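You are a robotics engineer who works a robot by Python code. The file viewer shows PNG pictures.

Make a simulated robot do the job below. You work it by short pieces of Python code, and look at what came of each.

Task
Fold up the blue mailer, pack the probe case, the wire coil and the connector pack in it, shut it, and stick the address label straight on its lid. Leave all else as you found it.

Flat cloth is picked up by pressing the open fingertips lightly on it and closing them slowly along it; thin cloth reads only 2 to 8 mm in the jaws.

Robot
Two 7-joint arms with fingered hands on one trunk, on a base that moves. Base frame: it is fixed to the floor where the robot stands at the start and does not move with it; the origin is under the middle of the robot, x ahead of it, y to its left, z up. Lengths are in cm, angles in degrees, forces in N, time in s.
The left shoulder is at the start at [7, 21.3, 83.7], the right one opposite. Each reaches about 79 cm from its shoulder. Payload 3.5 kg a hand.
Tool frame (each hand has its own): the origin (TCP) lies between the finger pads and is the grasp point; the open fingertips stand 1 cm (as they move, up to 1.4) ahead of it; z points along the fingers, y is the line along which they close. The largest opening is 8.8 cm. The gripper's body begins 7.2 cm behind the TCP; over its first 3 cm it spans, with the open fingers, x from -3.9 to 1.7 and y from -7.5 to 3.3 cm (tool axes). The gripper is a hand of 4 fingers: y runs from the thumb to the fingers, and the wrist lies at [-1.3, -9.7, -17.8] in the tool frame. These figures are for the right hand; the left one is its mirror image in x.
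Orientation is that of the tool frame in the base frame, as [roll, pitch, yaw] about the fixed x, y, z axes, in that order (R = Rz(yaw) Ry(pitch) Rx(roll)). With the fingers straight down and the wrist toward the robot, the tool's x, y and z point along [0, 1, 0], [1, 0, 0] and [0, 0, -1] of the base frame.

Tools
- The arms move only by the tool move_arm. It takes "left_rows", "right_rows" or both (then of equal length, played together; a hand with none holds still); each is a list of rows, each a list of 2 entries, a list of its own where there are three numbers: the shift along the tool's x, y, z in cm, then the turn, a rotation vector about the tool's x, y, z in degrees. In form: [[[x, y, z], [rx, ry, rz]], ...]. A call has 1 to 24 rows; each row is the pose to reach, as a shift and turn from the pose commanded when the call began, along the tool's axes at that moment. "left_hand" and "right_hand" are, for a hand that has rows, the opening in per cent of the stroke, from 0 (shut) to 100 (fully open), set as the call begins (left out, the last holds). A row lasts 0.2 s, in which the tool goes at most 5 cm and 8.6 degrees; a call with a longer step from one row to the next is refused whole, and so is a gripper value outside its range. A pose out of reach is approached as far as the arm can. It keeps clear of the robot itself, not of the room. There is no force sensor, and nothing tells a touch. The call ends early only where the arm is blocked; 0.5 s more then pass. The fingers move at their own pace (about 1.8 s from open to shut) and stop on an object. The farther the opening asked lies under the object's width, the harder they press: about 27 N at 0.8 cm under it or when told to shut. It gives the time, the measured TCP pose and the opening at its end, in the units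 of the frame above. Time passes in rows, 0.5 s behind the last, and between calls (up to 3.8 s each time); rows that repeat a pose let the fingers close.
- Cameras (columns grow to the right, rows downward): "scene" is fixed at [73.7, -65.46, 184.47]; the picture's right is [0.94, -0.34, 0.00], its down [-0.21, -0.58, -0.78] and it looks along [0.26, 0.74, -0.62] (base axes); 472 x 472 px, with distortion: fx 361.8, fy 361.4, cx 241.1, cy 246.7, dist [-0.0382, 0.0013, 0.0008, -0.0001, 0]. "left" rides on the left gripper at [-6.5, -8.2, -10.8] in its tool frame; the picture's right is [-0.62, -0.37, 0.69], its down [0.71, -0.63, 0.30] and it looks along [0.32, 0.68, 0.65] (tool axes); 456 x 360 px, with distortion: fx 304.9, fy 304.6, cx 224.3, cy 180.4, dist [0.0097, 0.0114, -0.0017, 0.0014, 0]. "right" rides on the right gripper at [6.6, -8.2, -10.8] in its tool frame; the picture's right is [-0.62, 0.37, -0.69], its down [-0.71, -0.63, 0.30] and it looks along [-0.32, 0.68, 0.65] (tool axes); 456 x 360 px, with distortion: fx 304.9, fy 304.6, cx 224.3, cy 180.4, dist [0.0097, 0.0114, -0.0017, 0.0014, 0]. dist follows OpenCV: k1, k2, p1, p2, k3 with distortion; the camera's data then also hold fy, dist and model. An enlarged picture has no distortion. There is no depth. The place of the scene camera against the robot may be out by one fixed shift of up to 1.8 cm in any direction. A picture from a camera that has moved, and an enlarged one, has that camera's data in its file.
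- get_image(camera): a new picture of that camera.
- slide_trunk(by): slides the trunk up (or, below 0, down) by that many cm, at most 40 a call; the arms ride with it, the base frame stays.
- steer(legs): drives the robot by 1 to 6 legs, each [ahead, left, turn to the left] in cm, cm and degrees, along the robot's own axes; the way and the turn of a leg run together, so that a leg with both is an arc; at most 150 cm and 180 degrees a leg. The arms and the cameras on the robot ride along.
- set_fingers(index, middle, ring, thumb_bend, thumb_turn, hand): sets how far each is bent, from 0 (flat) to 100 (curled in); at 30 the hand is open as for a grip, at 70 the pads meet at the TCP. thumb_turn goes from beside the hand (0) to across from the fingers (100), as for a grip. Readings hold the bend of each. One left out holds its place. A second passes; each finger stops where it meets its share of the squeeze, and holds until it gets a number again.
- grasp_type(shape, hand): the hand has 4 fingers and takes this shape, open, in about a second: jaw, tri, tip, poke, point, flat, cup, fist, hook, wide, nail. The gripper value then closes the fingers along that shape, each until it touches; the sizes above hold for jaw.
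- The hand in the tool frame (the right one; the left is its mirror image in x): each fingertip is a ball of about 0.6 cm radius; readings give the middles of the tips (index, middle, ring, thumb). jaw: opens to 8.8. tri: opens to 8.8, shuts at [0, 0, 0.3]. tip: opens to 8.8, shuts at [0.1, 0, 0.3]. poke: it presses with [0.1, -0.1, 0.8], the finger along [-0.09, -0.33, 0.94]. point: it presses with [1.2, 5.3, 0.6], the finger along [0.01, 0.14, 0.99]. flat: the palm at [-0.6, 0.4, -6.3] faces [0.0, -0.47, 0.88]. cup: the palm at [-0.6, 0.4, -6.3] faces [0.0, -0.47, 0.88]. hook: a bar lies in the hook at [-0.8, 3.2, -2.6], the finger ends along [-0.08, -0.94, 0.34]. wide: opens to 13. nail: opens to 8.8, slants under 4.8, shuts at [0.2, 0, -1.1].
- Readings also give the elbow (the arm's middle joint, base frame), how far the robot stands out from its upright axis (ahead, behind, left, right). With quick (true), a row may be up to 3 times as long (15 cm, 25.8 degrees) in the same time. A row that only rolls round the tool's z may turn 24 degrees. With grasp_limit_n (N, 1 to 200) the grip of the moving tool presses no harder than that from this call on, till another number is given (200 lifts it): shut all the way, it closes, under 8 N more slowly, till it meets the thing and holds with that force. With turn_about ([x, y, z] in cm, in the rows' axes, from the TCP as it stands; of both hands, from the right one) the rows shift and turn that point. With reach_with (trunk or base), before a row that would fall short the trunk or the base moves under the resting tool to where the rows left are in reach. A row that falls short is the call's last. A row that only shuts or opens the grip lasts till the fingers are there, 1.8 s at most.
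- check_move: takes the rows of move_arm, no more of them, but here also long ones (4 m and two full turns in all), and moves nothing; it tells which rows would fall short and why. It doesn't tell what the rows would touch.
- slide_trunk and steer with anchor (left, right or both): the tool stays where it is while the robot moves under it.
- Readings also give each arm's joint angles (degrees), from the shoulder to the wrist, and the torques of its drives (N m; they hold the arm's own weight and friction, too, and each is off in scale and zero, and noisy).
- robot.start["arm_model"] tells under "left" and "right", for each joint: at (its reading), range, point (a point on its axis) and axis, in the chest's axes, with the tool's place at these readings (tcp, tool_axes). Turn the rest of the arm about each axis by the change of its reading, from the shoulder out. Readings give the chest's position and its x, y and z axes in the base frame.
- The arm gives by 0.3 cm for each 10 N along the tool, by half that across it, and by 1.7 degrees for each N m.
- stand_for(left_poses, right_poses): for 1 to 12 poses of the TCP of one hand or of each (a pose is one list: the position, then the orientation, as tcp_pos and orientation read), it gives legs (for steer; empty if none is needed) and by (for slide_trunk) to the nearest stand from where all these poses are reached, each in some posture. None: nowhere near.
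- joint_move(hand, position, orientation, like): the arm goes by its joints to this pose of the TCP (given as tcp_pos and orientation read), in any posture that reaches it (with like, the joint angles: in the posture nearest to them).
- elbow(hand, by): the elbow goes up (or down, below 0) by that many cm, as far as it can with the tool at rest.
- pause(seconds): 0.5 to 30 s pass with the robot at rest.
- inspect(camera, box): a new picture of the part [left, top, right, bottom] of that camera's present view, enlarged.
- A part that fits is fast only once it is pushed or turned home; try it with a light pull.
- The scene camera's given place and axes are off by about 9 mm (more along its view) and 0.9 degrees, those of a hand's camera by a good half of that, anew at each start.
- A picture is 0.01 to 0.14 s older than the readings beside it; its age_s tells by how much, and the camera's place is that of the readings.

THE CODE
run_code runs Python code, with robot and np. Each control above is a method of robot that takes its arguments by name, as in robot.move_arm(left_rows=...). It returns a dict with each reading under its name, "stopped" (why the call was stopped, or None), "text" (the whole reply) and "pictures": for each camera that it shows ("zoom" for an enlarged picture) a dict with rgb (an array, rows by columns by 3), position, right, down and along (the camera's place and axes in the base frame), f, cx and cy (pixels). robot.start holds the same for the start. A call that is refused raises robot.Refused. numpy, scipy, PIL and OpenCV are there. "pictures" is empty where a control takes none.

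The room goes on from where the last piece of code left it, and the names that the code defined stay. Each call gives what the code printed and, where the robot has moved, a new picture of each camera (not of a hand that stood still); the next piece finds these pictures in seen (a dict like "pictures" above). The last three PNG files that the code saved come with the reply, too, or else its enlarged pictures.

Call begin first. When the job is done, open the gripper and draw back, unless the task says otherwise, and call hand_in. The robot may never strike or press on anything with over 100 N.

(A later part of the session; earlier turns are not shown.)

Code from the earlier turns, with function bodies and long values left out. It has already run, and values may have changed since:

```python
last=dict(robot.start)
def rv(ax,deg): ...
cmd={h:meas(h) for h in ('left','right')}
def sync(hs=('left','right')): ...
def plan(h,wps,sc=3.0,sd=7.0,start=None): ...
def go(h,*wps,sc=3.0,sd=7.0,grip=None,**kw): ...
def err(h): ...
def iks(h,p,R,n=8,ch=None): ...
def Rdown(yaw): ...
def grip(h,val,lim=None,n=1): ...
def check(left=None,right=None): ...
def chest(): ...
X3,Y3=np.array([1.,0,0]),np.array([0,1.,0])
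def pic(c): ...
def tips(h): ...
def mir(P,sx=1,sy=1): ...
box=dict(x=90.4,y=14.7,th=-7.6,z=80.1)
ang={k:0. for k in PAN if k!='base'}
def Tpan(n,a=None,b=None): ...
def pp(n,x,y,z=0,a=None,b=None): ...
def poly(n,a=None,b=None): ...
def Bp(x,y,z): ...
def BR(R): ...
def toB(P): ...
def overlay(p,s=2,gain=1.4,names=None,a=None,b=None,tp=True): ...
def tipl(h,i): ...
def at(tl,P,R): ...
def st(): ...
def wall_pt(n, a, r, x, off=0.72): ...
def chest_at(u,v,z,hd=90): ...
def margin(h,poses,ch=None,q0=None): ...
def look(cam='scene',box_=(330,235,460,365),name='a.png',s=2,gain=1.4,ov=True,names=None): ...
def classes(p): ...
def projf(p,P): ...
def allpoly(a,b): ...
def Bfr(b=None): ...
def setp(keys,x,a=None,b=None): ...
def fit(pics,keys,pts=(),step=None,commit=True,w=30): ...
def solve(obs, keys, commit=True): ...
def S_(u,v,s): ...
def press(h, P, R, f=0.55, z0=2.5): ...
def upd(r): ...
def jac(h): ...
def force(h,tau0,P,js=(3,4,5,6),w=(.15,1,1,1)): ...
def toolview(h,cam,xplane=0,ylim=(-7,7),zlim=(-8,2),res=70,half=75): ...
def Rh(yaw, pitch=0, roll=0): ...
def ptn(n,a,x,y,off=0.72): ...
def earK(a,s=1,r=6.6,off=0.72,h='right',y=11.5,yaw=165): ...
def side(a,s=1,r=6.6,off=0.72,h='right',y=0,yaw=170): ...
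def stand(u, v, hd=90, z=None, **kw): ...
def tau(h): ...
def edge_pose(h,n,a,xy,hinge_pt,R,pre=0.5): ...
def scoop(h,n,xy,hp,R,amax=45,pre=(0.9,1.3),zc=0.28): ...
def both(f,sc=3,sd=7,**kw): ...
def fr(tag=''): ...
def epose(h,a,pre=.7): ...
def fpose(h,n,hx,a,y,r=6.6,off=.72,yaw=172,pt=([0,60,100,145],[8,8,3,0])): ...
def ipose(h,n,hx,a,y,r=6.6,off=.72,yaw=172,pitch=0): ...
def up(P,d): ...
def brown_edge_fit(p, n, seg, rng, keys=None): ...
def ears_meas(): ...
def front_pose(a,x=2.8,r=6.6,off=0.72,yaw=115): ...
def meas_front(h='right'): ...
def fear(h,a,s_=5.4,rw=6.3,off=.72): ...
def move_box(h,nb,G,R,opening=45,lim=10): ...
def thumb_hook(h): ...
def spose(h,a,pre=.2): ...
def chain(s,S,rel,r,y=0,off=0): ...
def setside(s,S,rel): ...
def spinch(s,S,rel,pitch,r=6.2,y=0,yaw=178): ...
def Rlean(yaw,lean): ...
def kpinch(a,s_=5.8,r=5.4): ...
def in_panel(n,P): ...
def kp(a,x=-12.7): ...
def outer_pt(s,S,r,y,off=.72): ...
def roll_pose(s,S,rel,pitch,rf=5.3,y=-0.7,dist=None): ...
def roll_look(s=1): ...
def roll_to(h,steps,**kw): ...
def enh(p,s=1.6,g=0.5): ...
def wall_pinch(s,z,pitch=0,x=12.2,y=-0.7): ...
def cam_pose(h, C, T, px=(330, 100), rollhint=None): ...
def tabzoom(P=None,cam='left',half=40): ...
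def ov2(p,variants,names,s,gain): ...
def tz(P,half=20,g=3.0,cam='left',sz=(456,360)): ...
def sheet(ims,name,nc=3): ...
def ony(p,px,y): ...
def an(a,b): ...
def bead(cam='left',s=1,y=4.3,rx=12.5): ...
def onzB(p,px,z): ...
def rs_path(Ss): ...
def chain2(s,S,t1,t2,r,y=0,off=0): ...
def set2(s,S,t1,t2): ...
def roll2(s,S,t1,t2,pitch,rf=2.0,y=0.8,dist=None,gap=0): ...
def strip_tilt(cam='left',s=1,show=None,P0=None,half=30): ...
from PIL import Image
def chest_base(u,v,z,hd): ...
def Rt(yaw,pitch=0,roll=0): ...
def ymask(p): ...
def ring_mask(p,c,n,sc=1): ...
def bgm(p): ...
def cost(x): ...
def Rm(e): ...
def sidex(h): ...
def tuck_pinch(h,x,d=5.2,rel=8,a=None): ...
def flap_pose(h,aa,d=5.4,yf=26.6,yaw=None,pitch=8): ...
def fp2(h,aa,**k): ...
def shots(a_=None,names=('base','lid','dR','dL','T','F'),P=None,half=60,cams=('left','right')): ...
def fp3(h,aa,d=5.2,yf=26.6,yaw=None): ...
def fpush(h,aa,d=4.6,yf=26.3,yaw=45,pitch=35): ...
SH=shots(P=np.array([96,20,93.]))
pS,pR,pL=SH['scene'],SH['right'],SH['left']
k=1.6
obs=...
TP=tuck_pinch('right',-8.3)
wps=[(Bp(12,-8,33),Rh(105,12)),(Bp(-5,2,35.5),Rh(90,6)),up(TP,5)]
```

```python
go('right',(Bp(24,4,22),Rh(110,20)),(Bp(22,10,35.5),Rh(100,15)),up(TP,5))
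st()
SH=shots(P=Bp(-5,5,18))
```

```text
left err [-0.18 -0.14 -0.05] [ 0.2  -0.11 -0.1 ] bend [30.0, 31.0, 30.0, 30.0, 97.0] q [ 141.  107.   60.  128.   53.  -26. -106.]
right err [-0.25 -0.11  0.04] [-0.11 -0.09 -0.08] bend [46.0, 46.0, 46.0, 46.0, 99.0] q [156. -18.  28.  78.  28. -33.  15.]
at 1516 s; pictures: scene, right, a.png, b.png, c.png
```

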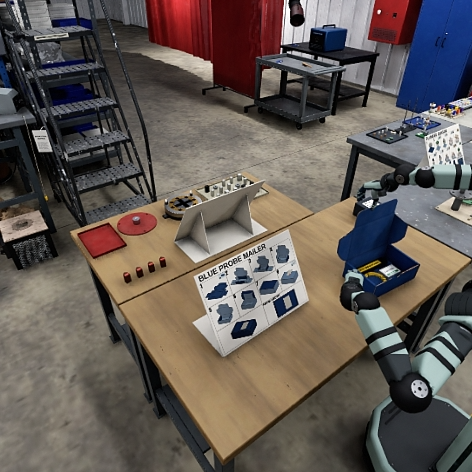

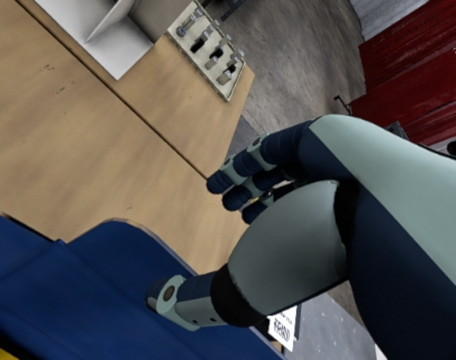

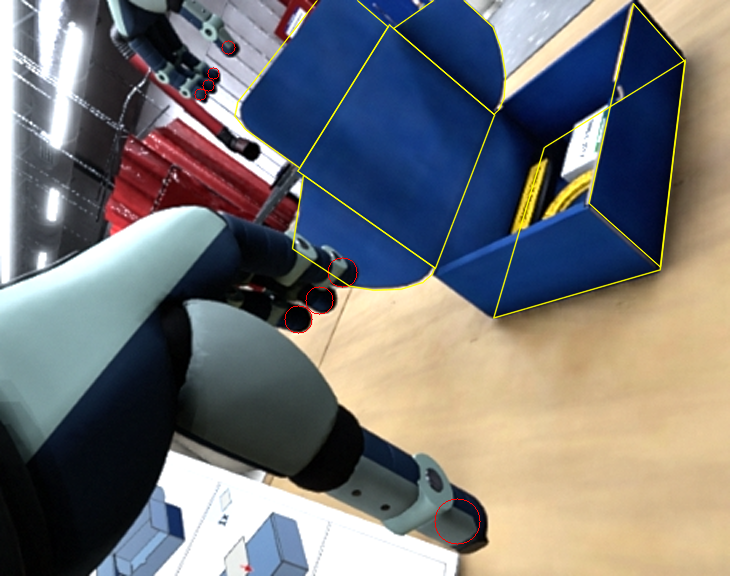

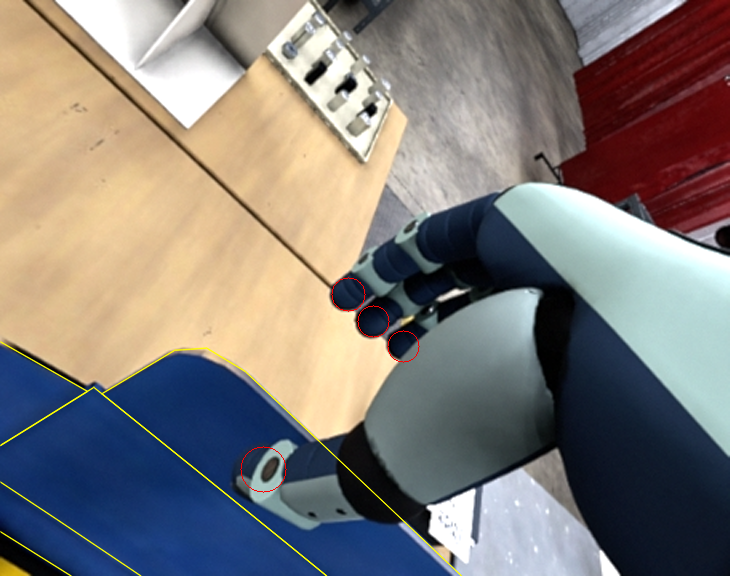

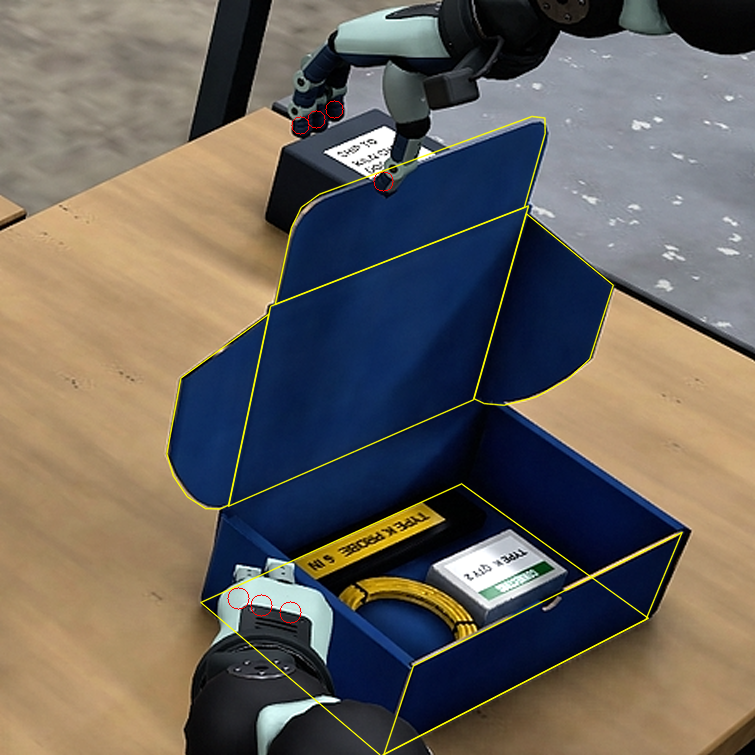

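```python
FP=flap_pose('left',-22,d=4.8)
print(toB(FP[0]))
go('left',(Bp(-24,-3,23),Rh(70,12)),up(FP,5.8),sc=2.5)
go('left',FP,sc=1.5)
go('right',TP,sc=1.2); grip('right',0,25,n=7)
st(); print(toB(tips('left')))
SH=shots(P=Bp(-5,5,18))
```

```text
[-17.77   7.19  17.73]
right width 0.01 bend [71.0, 71.0, 71.0, 68.0, 100.0]
left err [-0.11 -0.07  0.07] [-0.13 -0.06  0.22] bend [39.0, 30.0, 30.0, 30.0, 97.0] q [125.  35.  56. 107.  40.  14. -40.]
right err [-0.08  0.3   0.04] [ 0.2  -0.02  0.32] bend [71.0, 71.0, 71.0, 68.0, 100.0] q [151. -16.  32.  83.  32. -23.  15.]
[[-16.53  10.78  17.94]
 [-17.54  12.11  18.26]
 [-18.74  12.5   18.38]
 [-19.17   2.31  17.04]]
at 1526 s; pictures: scene, right, left, a.png, b.png, c.png
```

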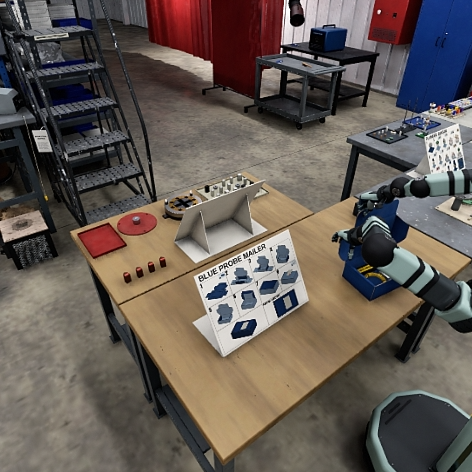

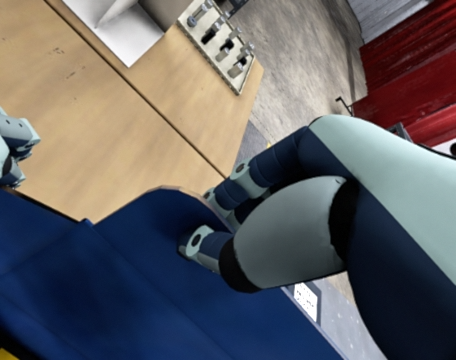

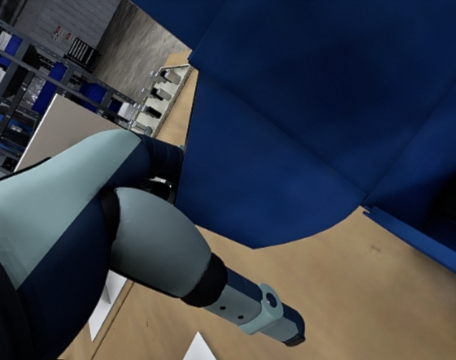

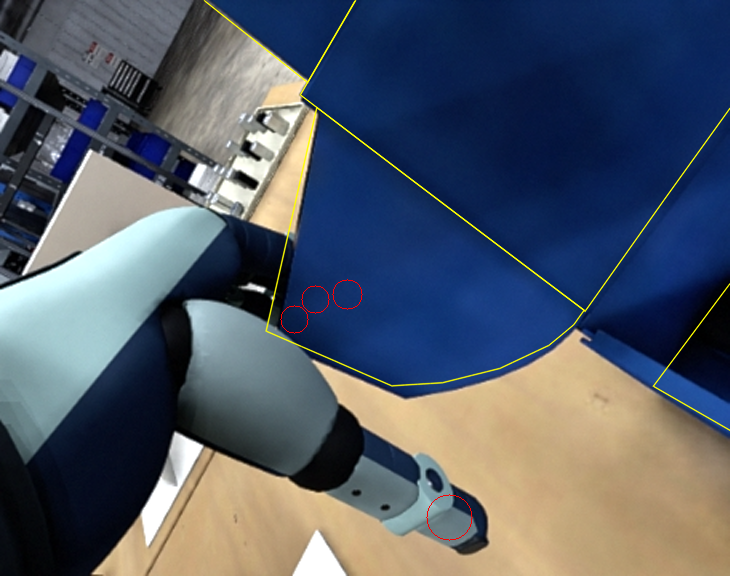

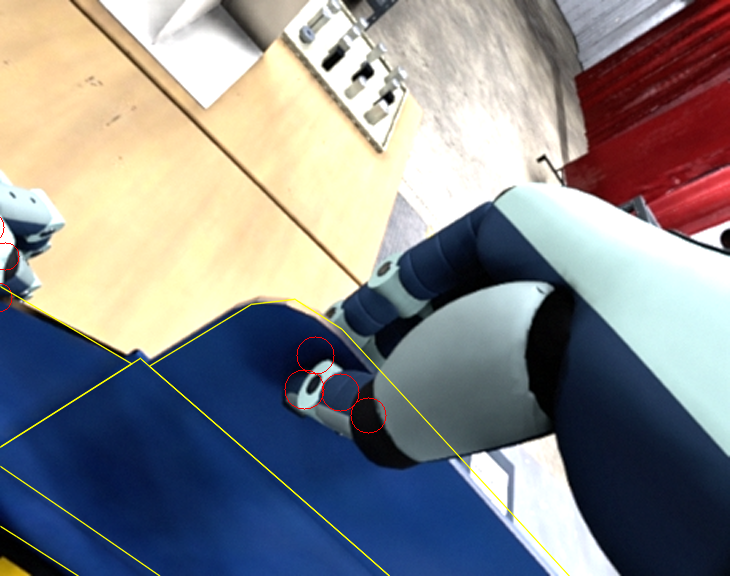

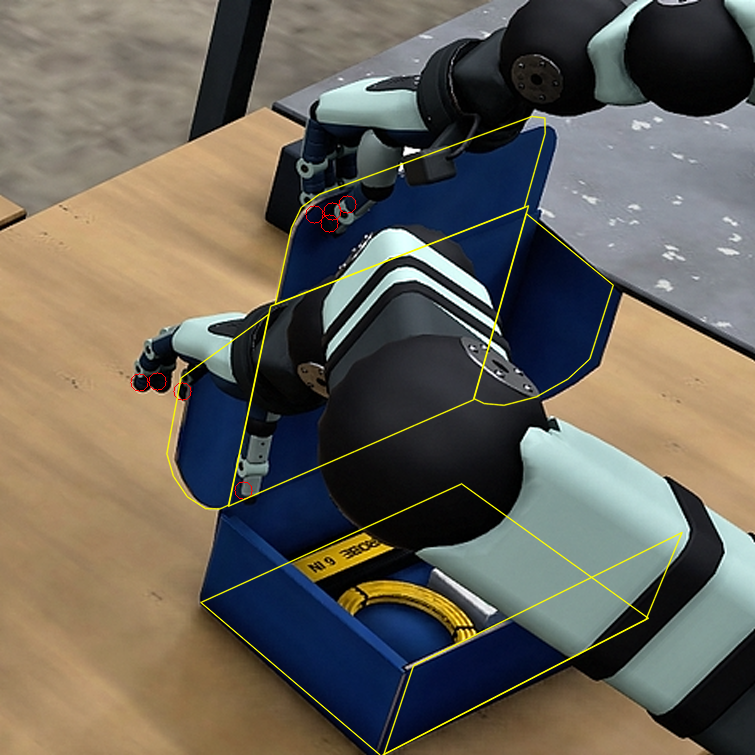

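```python
fl=lambda a_,d=4.8: flap_pose('left',a_,d=d,yf=27.6)
go('left',fl(-20),sc=.7); print(last['left_bend'])
go('left',*[fl(a_) for a_ in (-10,0,10,20,30,40,50,62)],sc=.6,sd=3)
st(); print(toB(tips('left')))
SH=shots(dict(ang,dL=62),P=Bp(-5,5,18))
```

```text
[39.0, 30.0, 30.0, 30.0, 97.0]
left err [-0.25 -0.18 -0.09] [-0.2  -0.2  -0.18] bend [35.0, 30.0, 30.0, 30.0, 97.0] q [132.  21.  61. 122.  66.  20.   8.]
right err [0.21 0.06 0.11] [0.11 0.09 0.42] bend [71.0, 71.0, 71.0, 68.0, 100.0] q [151. -15.  32.  83.  32. -23.  15.]
[[-14.95   4.68  19.07]
 [-16.41   5.14  19.36]
 [-17.67   5.07  19.48]
 [-14.48  -4.62  18.16]]
at 1531 s; pictures: scene, left, a.png, b.png, c.png
```

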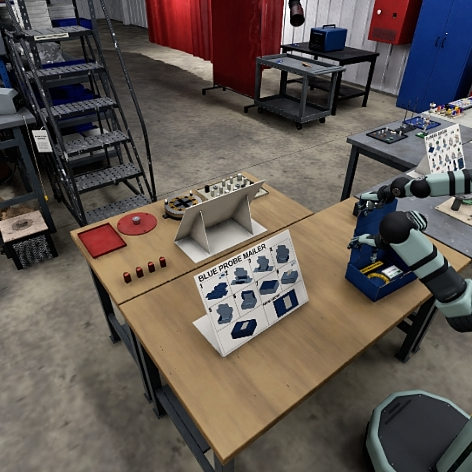

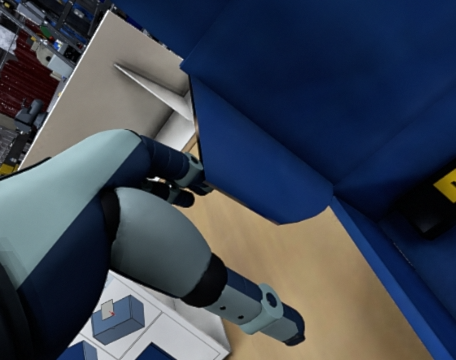

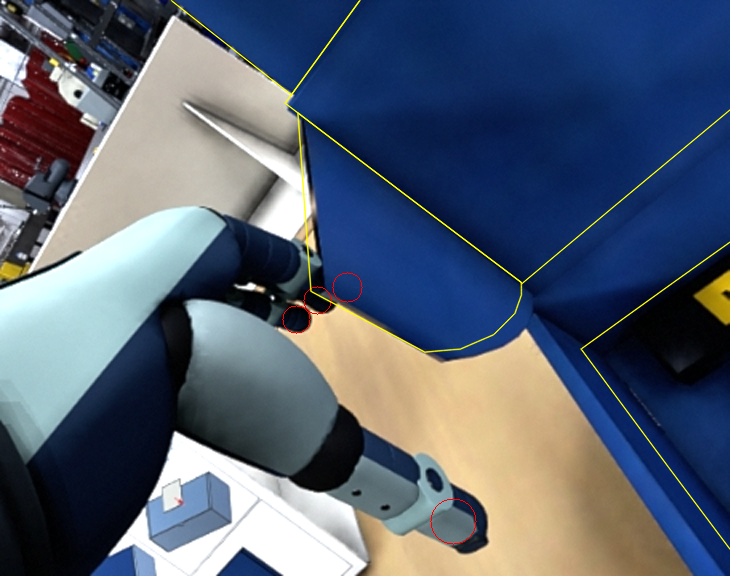

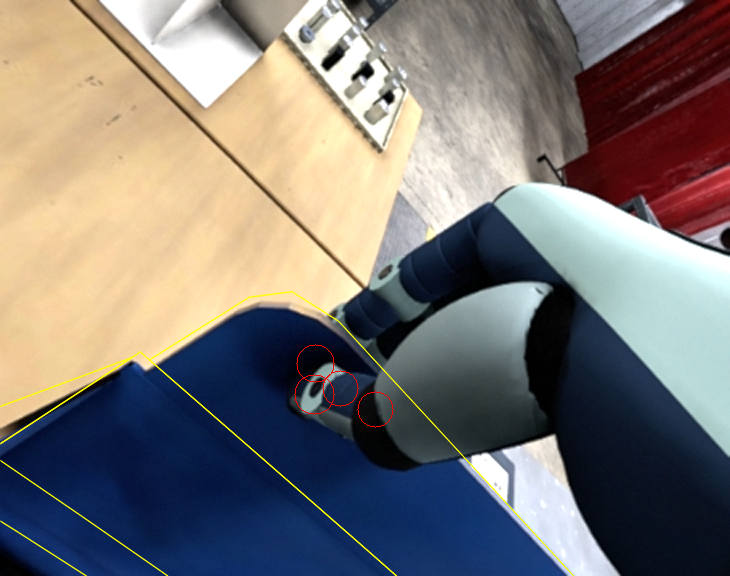

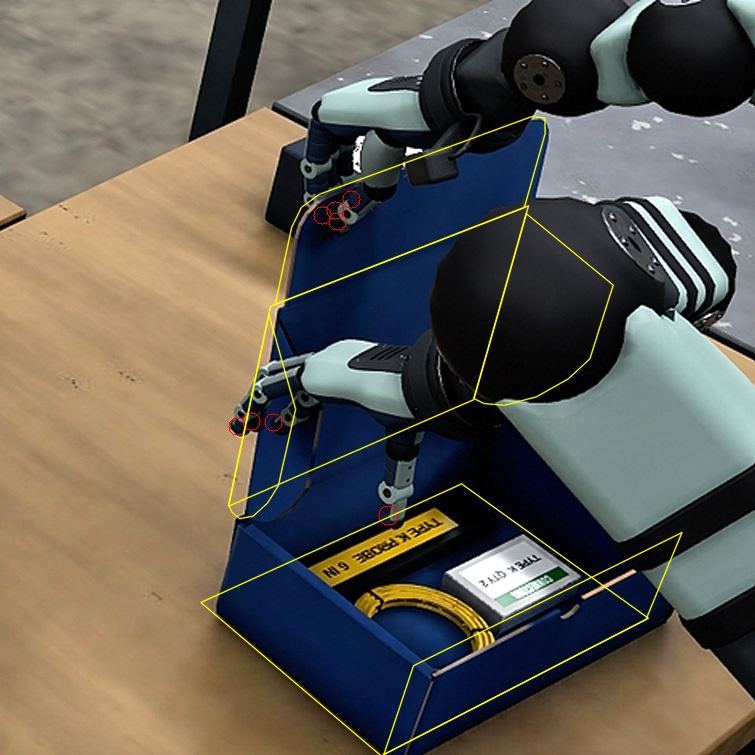

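```python
go('left',*[fl(a_,4.2) for a_ in (72,82,92)],sc=.5,sd=3)
pa=pic('left'); Image.fromarray(overlay(pa,1.6,1.4,names=['lid','dL','base'],a=dict(ang,dL=90))).save('a.png')
upd(robot.pause(seconds=2))
P0=cmd['left'][0]; Bm=BR(np.eye(3))
go('left',(P0+Bm@[-8,0.5,0.5],None),sc=1)
go('left',(Bp(-21,2,18.5),Rh(45,35)),sc=2,grip=6)
st()
SH=shots(dict(ang,dL=55),P=Bp(-5,5,18))
```

```text
left err [-0.15 -0.07  0.08] [0.22 0.05 0.12] bend [68.0, 67.0, 67.0, 68.0, 100.0] q [117.  67.  48. 118.  -3.  -3. -92.]
right err [0.16 0.14 0.03] [ 0.09 -0.11  0.12] bend [71.0, 71.0, 71.0, 68.0, 100.0] q [151. -16.  32.  83.  32. -23.  15.]
at 1540 s; pictures: scene, left, a.png, b.png, c.png
```

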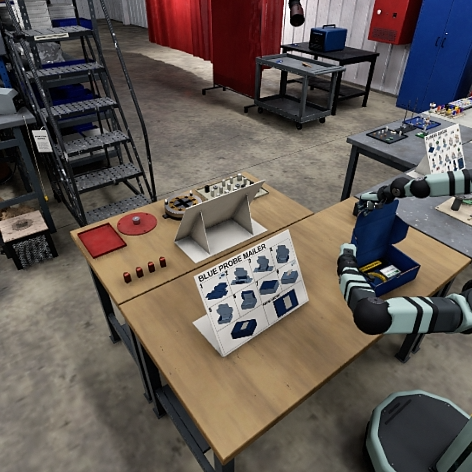

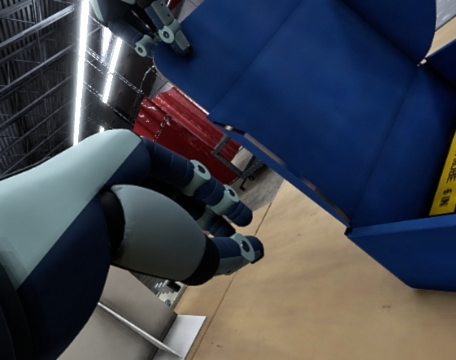

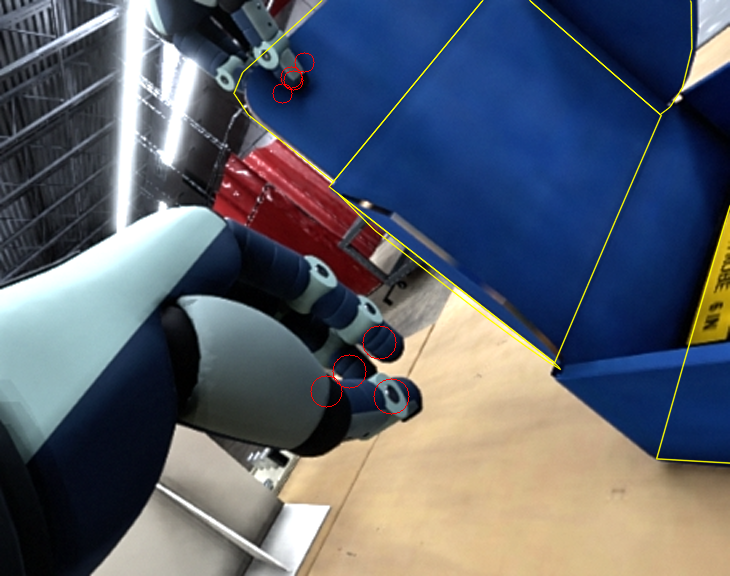

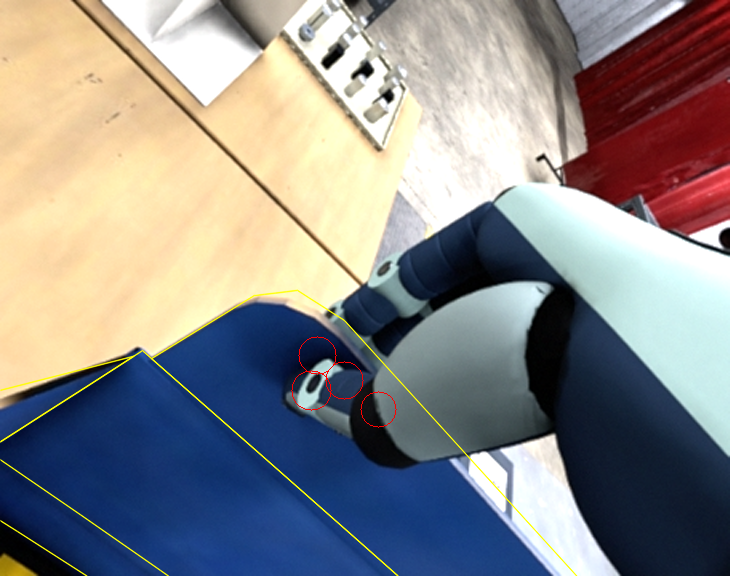

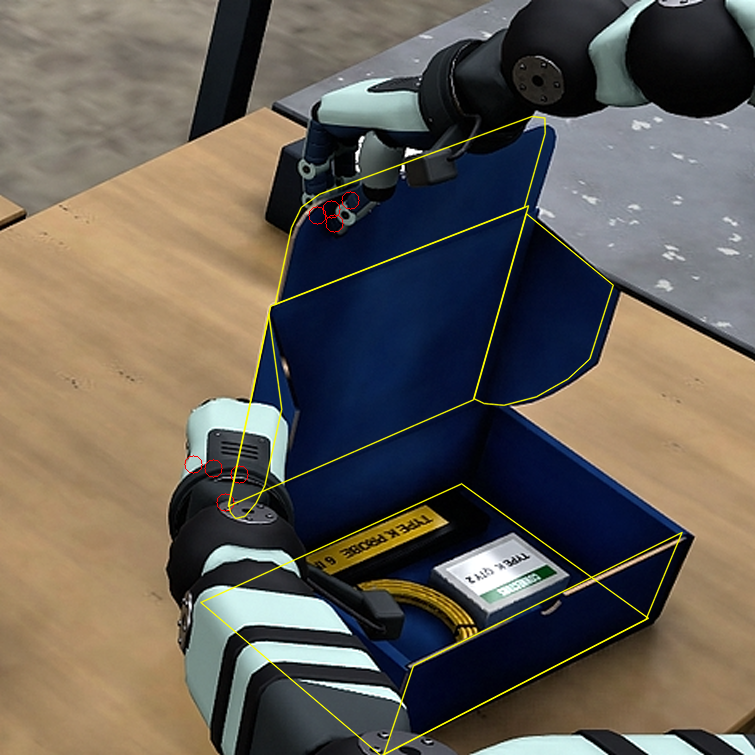

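```python
go('left',fpush('left',50,d=5),sc=1.2)
go('left',*[fpush('left',a_) for a_ in (60,70,80,90,100,109)],sc=.6,sd=3)
pa=pic('left'); ia=overlay(pa,1.3,1.4,names=['lid','dL','base'],a=dict(ang,dL=111))
upd(robot.pause(seconds=3))
go('left',*[fpush('left',a_) for a_ in (95,80,65,50)],sc=1,sd=3)
go('left',(Bp(-19,0,19),Rh(45,35)),sc=1.5)
upd(robot.pause(seconds=3))
pb=pic('left'); ib=overlay(pb,1.3,1.4,names=['lid','dL','dR','base'],a=dict(ang,dL=82))
sheet([ia,ib],'a.png',2)
```

```text
at 1554 s; pictures: scene, left, a.png
```

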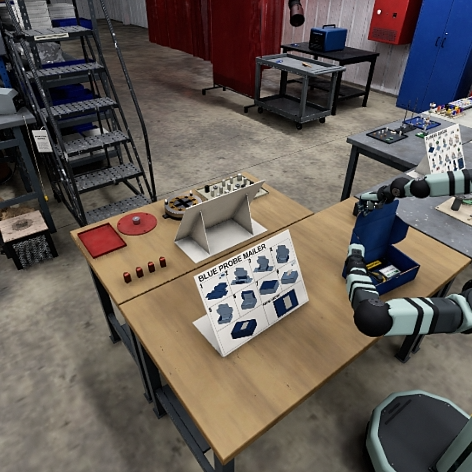

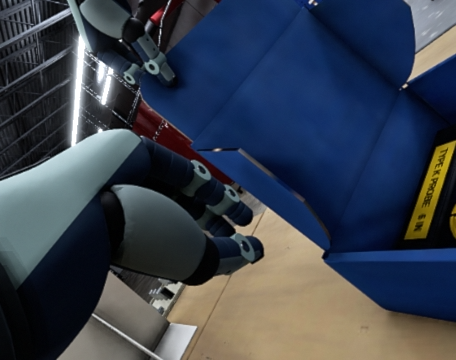

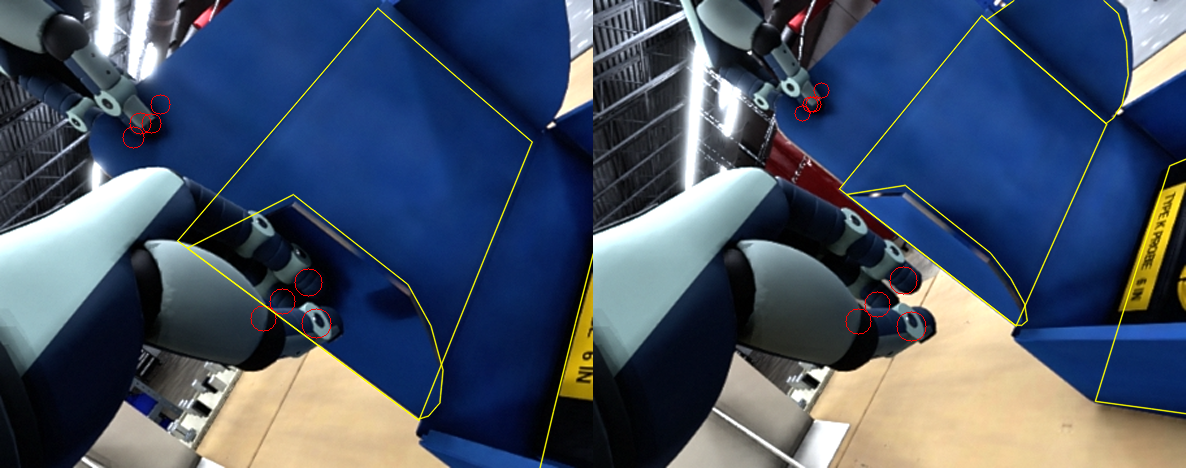

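```python
ang['dL']=81
grip('right',60,None,n=5); go('right',up(cmd['right'],5),sc=1.5)
go('left',(Bp(-25,-9,18),Rh(35,25)),grip=100)
def relT(T): return np.interp(T,[0,15,40,105],[6,14,8,-20])
def tuck_path(h,x,Ts,yaw=0,d=5.2):
    out=[]
    for T in Ts:
        a_=dict(ang,T=T); tot=a_['K']+a_['lid']+T-90
        out.append(at([0,0,.27],pp('T',x,32.1+d,0,a_),Rh(90,tot+relT(T))))
    return out
for h,x in (('right',0),('right',3)):
  for cu,cv_,cz in ((88,-28,114),(82,-30,114),(78,-30,114),(82,-34,110),(78,-33,108),(80,-30,120)):
    ms=margin(h,tuck_path(h,x,(0,20,40,60,80,103)),ch=chest_at(cu,cv_,cz),q0=last[h+'_joint angles'])
    print(h,x,cu,cv_,cz,[round(m[0]) for m in ms],np.round(ms[-1][1]),np.round(ms[-1][2][3]))
SH=shots(P=Bp(-5,5,18))
```

```text
right width 5.25 bend [46.0, 46.0, 46.0, 46.0, 99.0]
right 0 88 -28 114 [28, 22, 10, -3, -8, -14] [129. -23.  23. 109.  84.  60.  71.] [ 97.   1. 129.]
right 0 82 -30 114 [30, 26, 18, -1, -7, -13] [124. -23.  11. 108.  84.  62.  80.] [ 91.   1. 127.]
right 0 78 -30 114 [30, 27, 17, -1, -7, -12] [123. -23.   3. 110.  84.  63.  88.] [ 88.   1. 126.]
right 0 82 -34 110 [32, 27, 24, 10, -3, -9] [124. -23.   9. 102.  84.  62.  79.] [ 91.  -3. 123.]
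right 0 78 -33 108 [28, 26, 25, 16, -3, -9] [129. -23.   4. 110.  84.  63.  87.] [ 88.  -3. 123.]
right 0 80 -30 120 [33, 26, 13, -3, -9, -14] [107. -23.   1.  93.  84.  64.  83.] [ 90.   4. 125.]
right 3 88 -28 114 [29, 23, 12, -2, -8, -14] [130. -23.  18. 113.  84.  60.  76.] [ 97.   1. 129.]
right 3 82 -30 114 [30, 26, 16, -1, -7, -13] [124. -23.   6. 110.  84.  62.  86.] [ 92.   1. 127.]
right 3 78 -30 114 [29, 25, 15, 11, 9, -3] [122.   5.   6. 122.   0. 115.  -9.] [102.   3. 127.]
right 3 82 -34 110 [31, 28, 25, 12, -3, -9] [124. -23.   4. 105.  84.  63.  85.] [ 92.  -3. 123.]
right 3 78 -33 108 [28, 26, 24, 16, 16, 3] [126.  17.  20. 122.  23. 112.  -3.] [107.  -2. 123.]
right 3 80 -30 120 [33, 24, 17, -3, -9, -14] [106. -23.  -5.  96.  84.  63.  90.] [ 90.   4. 125.]
at 1560 s; pictures: scene, right, left, a.png, b.png, c.png
```

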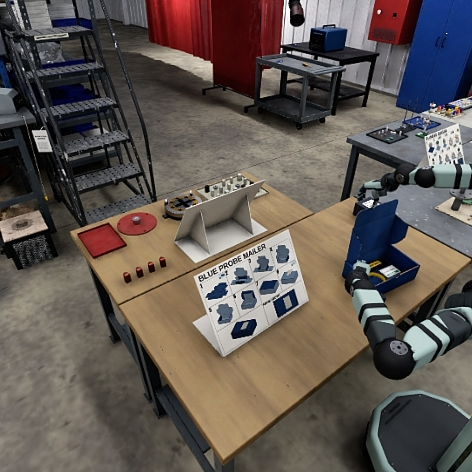

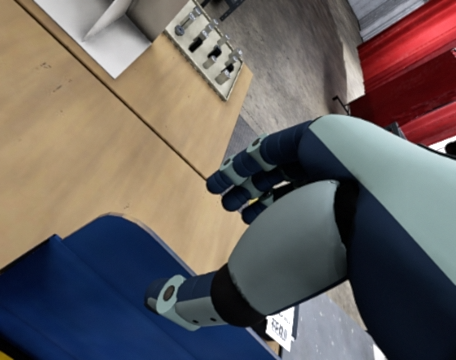

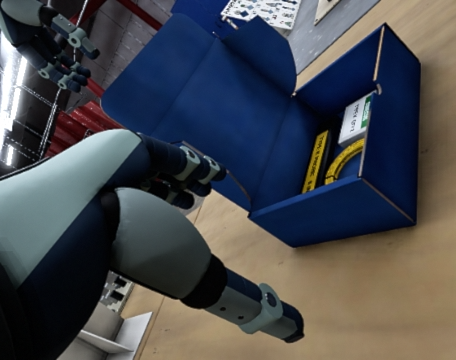

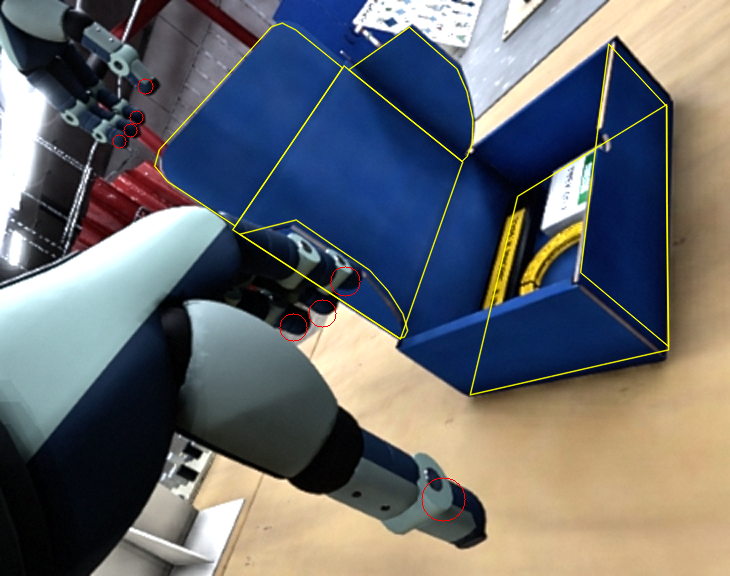

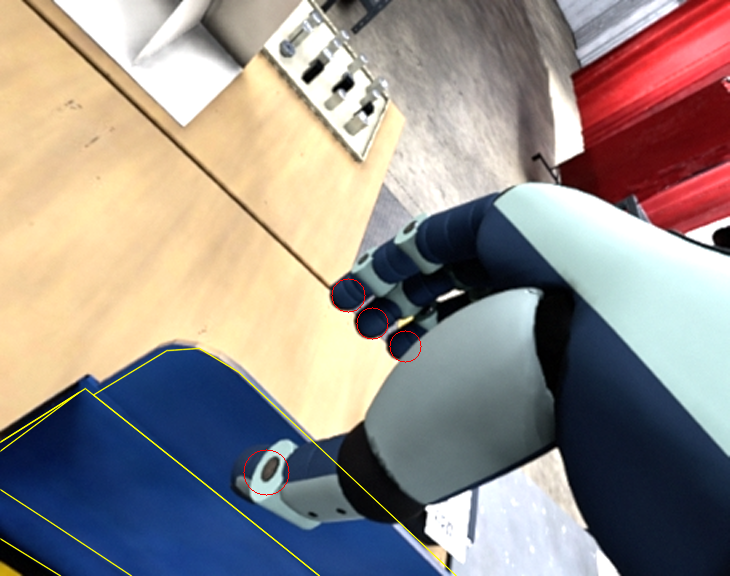

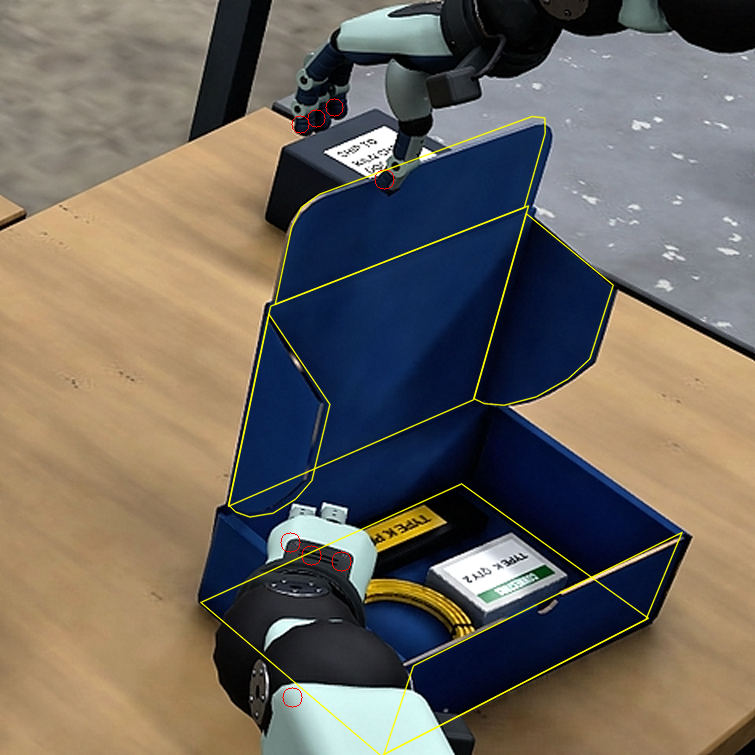

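```python
def tuck_path(h,x,Ts,roll=0,d=5.2,lag=-20):
    out=[]
    for T in Ts:
        a_=dict(ang,T=T); tot=a_['K']+a_['lid']+T-90
        rel=np.interp(T,[0,15,40,105],[4,12,6,lag])
        out.append(at([0,0,.27],pp('T',x,32.1+d,0,a_),BR(rv(X3,tot+rel)@rv(Y3,sidex(h)*roll)@Rdown(90))))
    return out
Ts=(0,20,40,60,80,103)
for roll in (0,25,45):
  for cu,cv_,cz in ((88,-28,114),(88,-30,105),(94,-32,105),(88,-34,98),(80,-34,100)):
    ms=margin('right',tuck_path('right',0,Ts,roll),ch=chest_at(cu,cv_,cz))
    print(roll,cu,cv_,cz,[round(m[0]) for m in ms],np.round(ms[0][1]),np.round(ms[-1][1]),np.round(ms[-1][2][3]))
print(tuck_path('right',0,(0,),45)[0][1])
```

```text
0 88 -28 114 [28, 23, 12, -2, -8, -14] [140.   8.  50.  87.  56. -13.  -7.] [129. -23.  23. 109.  84.  60.  71.] [ 97.   1. 129.]
0 88 -30 105 [23, 22, 18, 9, -3, -9] [145.   0.  44.  67.  56. -31. -17.] [143. -23.  26. 115.  84.  55.  71.] [ 97.  -5. 125.]
0 94 -32 105 [9, 21, 16, 7, -3, -9] [140. -14.  36.  50.  52. -42. -13.] [135. -23.  33. 100.  84.  58.  57.] [102.  -5. 122.]
0 88 -34 98 [9, 23, 20, 16, 6, -4] [141. -14.  14.  38.  30. -62.  -6.] [144. -23.  25. 108.  84.  55.  68.] [ 97.  -9. 118.]
0 80 -34 100 [22, 24, 22, 20, 7, -5] [143.  -1.  27.  47.  48. -48. -27.] [140. -23.  10. 114.  84.  60.  83.] [ 89.  -8. 119.]
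25 88 -28 114 [35, 23, 14, 13, 16, 17] [130.  31.  64.  97.  49.  -2.  -5.] [  35.   37.  104.  118.  -62.    8. -155.] [125.  -6.  94.]
25 88 -30 105 [32, 33, 22, 14, 15, 20] [138.  24.  62.  81.  51. -17.  -9.] [  52.   40.  101.  123.  -62.   25. -152.] [126.  -3.  90.]
25 94 -32 105 [34, 33, 31, 23, 23, 10] [136.  12.  61.  70.  49. -20.  -6.] [125.   1.  37. 115.  41. 105.  15.] [114.   0. 120.]
25 88 -34 98 [30, 33, 37, 27, 23, 25] [140.   9.  50.  52.  47. -39. -14.] [  77.   41.   89.  116.  -59.   38. -135.] [126.  -4.  92.]
25 80 -34 100 [30, 35, 32, 23, 21, 26] [140.  21.  51.  58.  48. -36. -22.] [  77.   56.   84.  118.  -55.   28. -123.] [124.  -9.  96.]
45 88 -28 114 [41, 23, 18, 18, 22, 28] [118.  46.  73. 103.  37.   3.  -6.] [  47.   48.   93.  112.  -56.   -3. -124.] [129.  -5.  99.]
45 88 -30 105 [41, 32, 22, 19, 20, 27] [127.  39.  75.  90.  43.  -9.  -5.] [  67.   51.   86.  117.  -53.   10. -117.] [130.  -4.  97.]
45 94 -32 105 [43, 39, 29, 26, 28, 31] [126.  28.  74.  82.  41.  -8.  -1.] [  68.   39.   86.  109.  -53.   15. -120.] [132.  -2.  96.]
45 88 -34 98 [38, 47, 36, 30, 29, 34] [132.  27.  70.  66.  44. -25.  -9.] [  87.   49.   77.  110.  -48.   18. -102.] [130.  -6.  96.]
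45 80 -34 100 [39, 47, 36, 30, 30, 36] [131.  37.  68.  67.  44. -28. -17.] [ 85.  61.  77. 108. -48.   6. -96.] [126. -10.  98.]
[[-0.71  0.1  -0.7 ]
 [ 0.05  0.99  0.09]
 [ 0.71  0.03 -0.71]]
at 1560 s; pictures: none, as the robot has not moved
```

```python
box['th']-=0.9; box['x']+=-0.05
go('left',(Bp(-29,-9,24),Rh(35,25)))
Ts=[0,8,16,24,32,40,50,60,70,80,90,100]
TPs=tuck_path('right',0,Ts,45,d=5.5)
hov=(TPs[0][0]+BR(np.eye(3))@[2,0,5.5],TPs[0][1])
go('right',hov,sc=2,sd=5)
r=upd(robot.slide_trunk(by=-8,anchor='right')); print(r['stopped'])
r=upd(robot.steer(legs=[[-2,-4,0]],anchor='right')); print(r['stopped']); sync()
print(chest()[0],cmd['right'][0]-hov[0],np.round(last['right_joint angles']))
print(check(right=plan('right',[hov]+TPs)))
SH=shots(P=Bp(0,5,18))
```

```text
None
None
[ 91.82 -30.16 106.34] [-0.37 -0.09  0.1 ] [152.  23.  39.  87.  14. -22.  18.]
every row is in reach
right fingertips at the last pose, as now bent (base frame): [[165.7, 27.0, 106.4], [166.4, 28.2, 106.2], [167.5, 29.2, 106.2], [166.2, 26.3, 100.0]]
at 1568 s; pictures: scene, right, left, a.png, b.png, c.png
```

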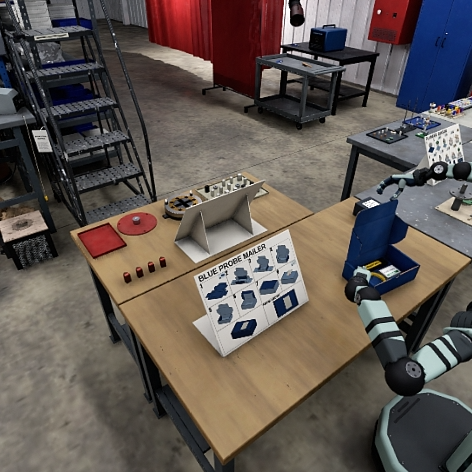

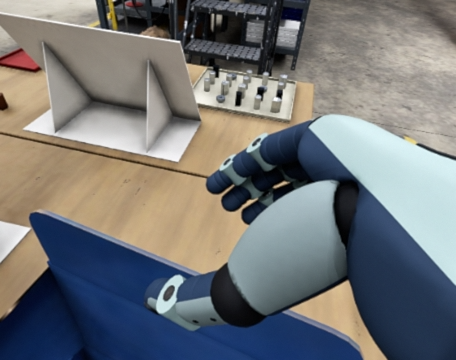

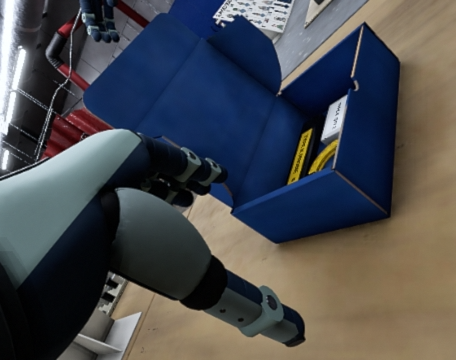

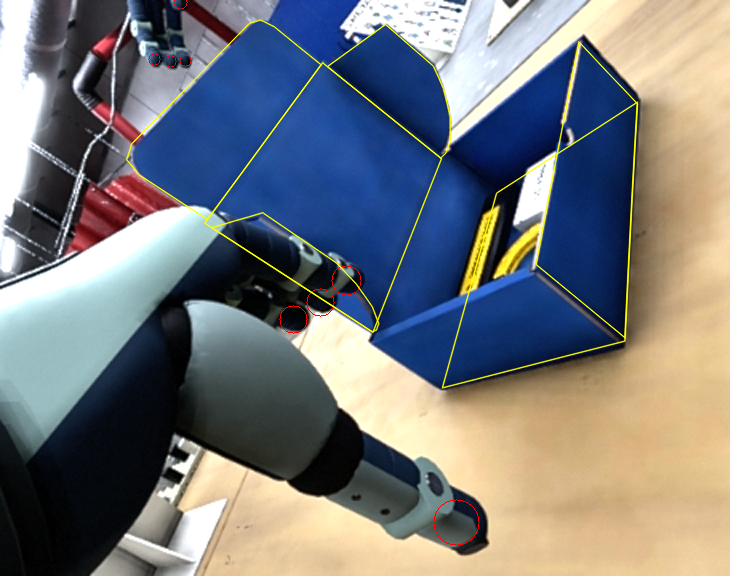

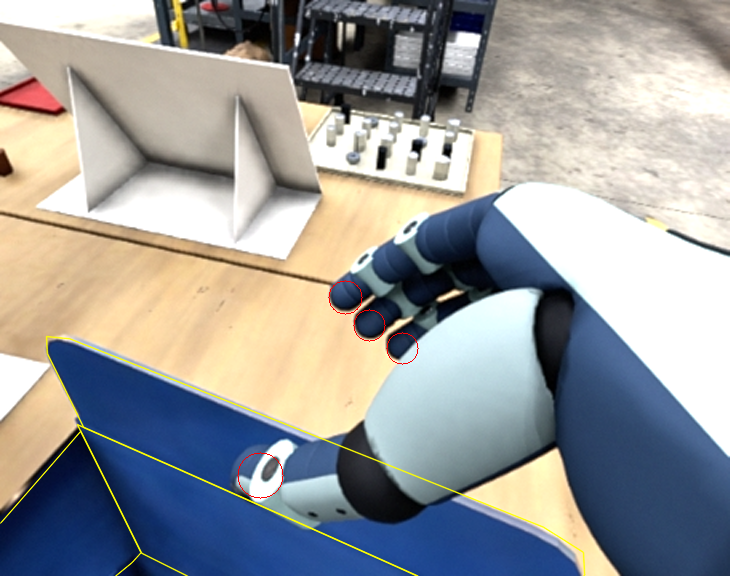

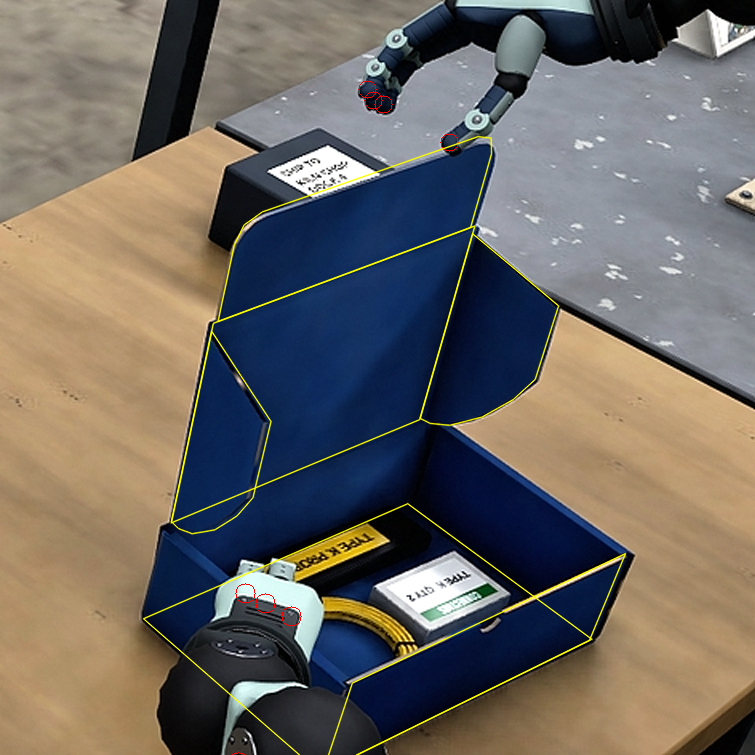

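```python
go('right',hov,TPs[0],sc=1.3); grip('right',0,25,n=7)
go('right',*TPs[1:6],sc=.6,sd=3)
st()
SH=shots(dict(ang,T=40),P=Bp(0,5,18))
```

```text
right width 0.03 bend [71.0, 71.0, 71.0, 68.0, 100.0]
left err [-0.01 -0.08  0.01] [ 0.05 -0.09  0.  ] bend [33.0, 30.0, 30.0, 34.0, 98.0] q [141.  89.  54. 121.  39. -30. -98.]
right err [ 0.06 -0.11  0.76] [ 0.34  0.8  -0.03] bend [69.0, 72.0, 72.0, 69.0, 100.0] q [146.  29.  30. 120. -18.  43. -21.]
at 1577 s; pictures: scene, right, a.png, b.png, c.png
```

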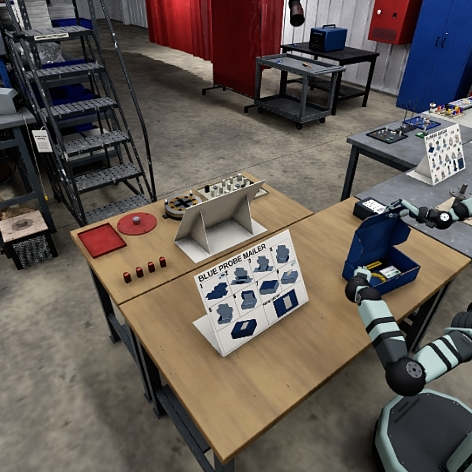

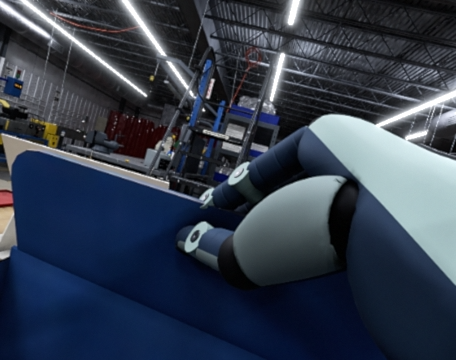

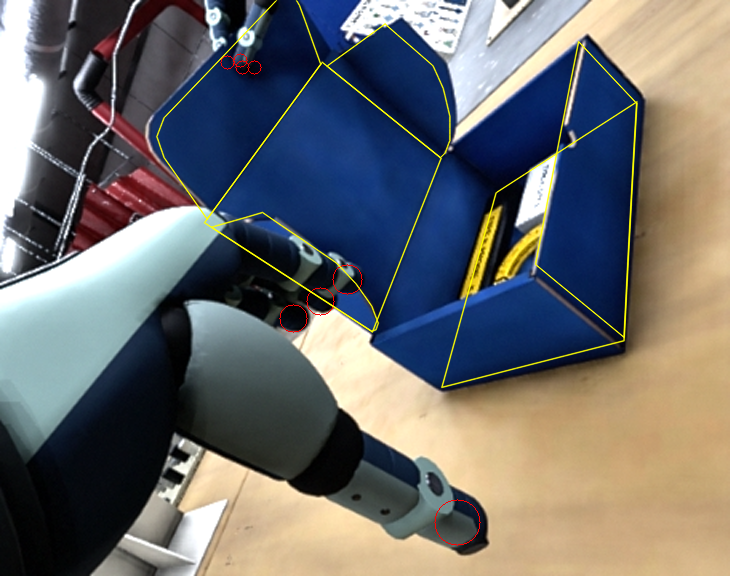

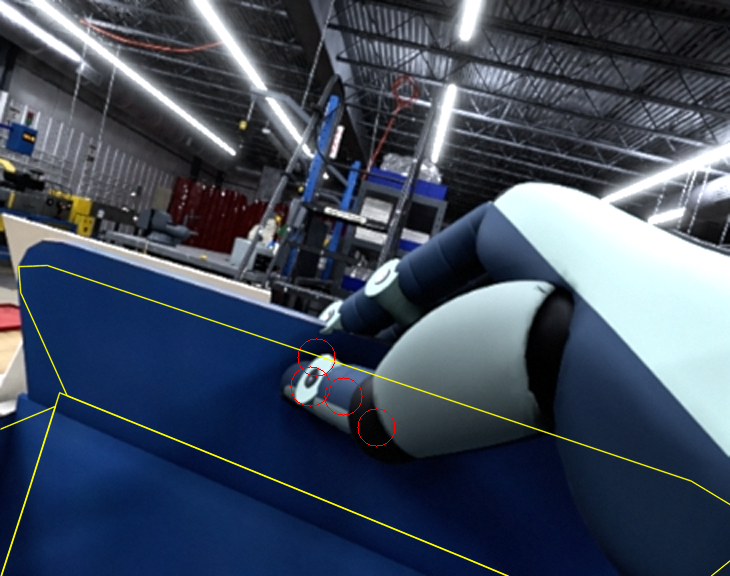

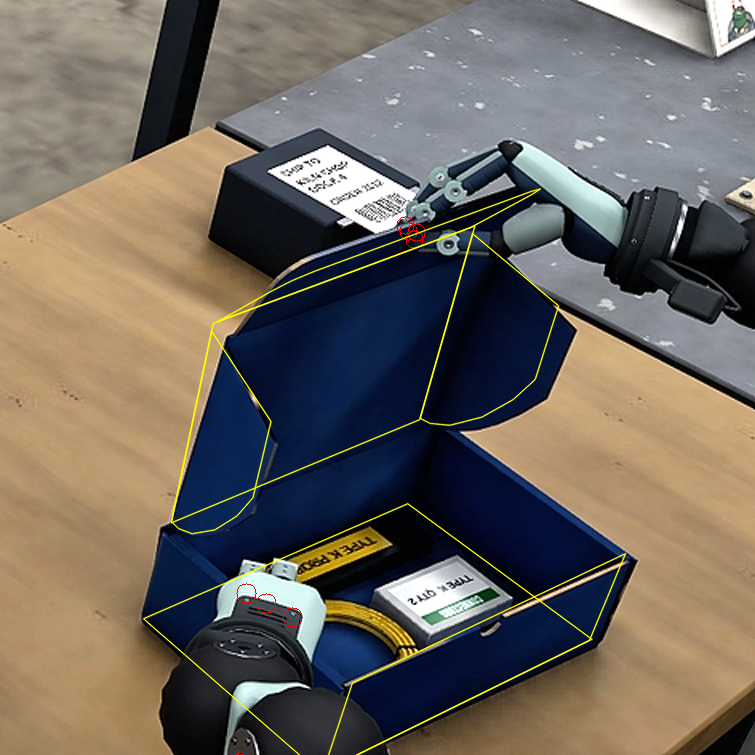

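```python
go('right',TPs[6],sc=.3,sd=2); print(err('right'))
go('right',TPs[7],sc=.4,sd=2); print(err('right'))
if err('right')[0][2]<1.0: go('right',TPs[8],sc=.4,sd=2); print(err('right'))
st()
SH=shots(dict(ang,T=70),P=Bp(0,5,18))
```

```text
(array([ 0.05, -0.13,  1.01]), array([ 0.5 ,  0.95, -0.1 ]))
(array([-0.01, -0.11,  0.52]), array([0.22, 0.37, 0.06]))
(array([ 0.01, -0.11,  0.57]), array([0.11, 0.18, 0.05]))
left err [0.07 0.07 0.15] [ 0.05 -0.09  0.  ] bend [33.0, 30.0, 30.0, 34.0, 98.0] q [141.  89.  54. 121.  39. -30. -98.]
right err [ 0.01 -0.11  0.57] [0.11 0.18 0.05] bend [71.0, 71.0, 71.0, 69.0, 100.0] q [128.  25.  23. 121. -73.  50. -77.]
at 1581 s; pictures: scene, right, a.png, b.png, c.png
```

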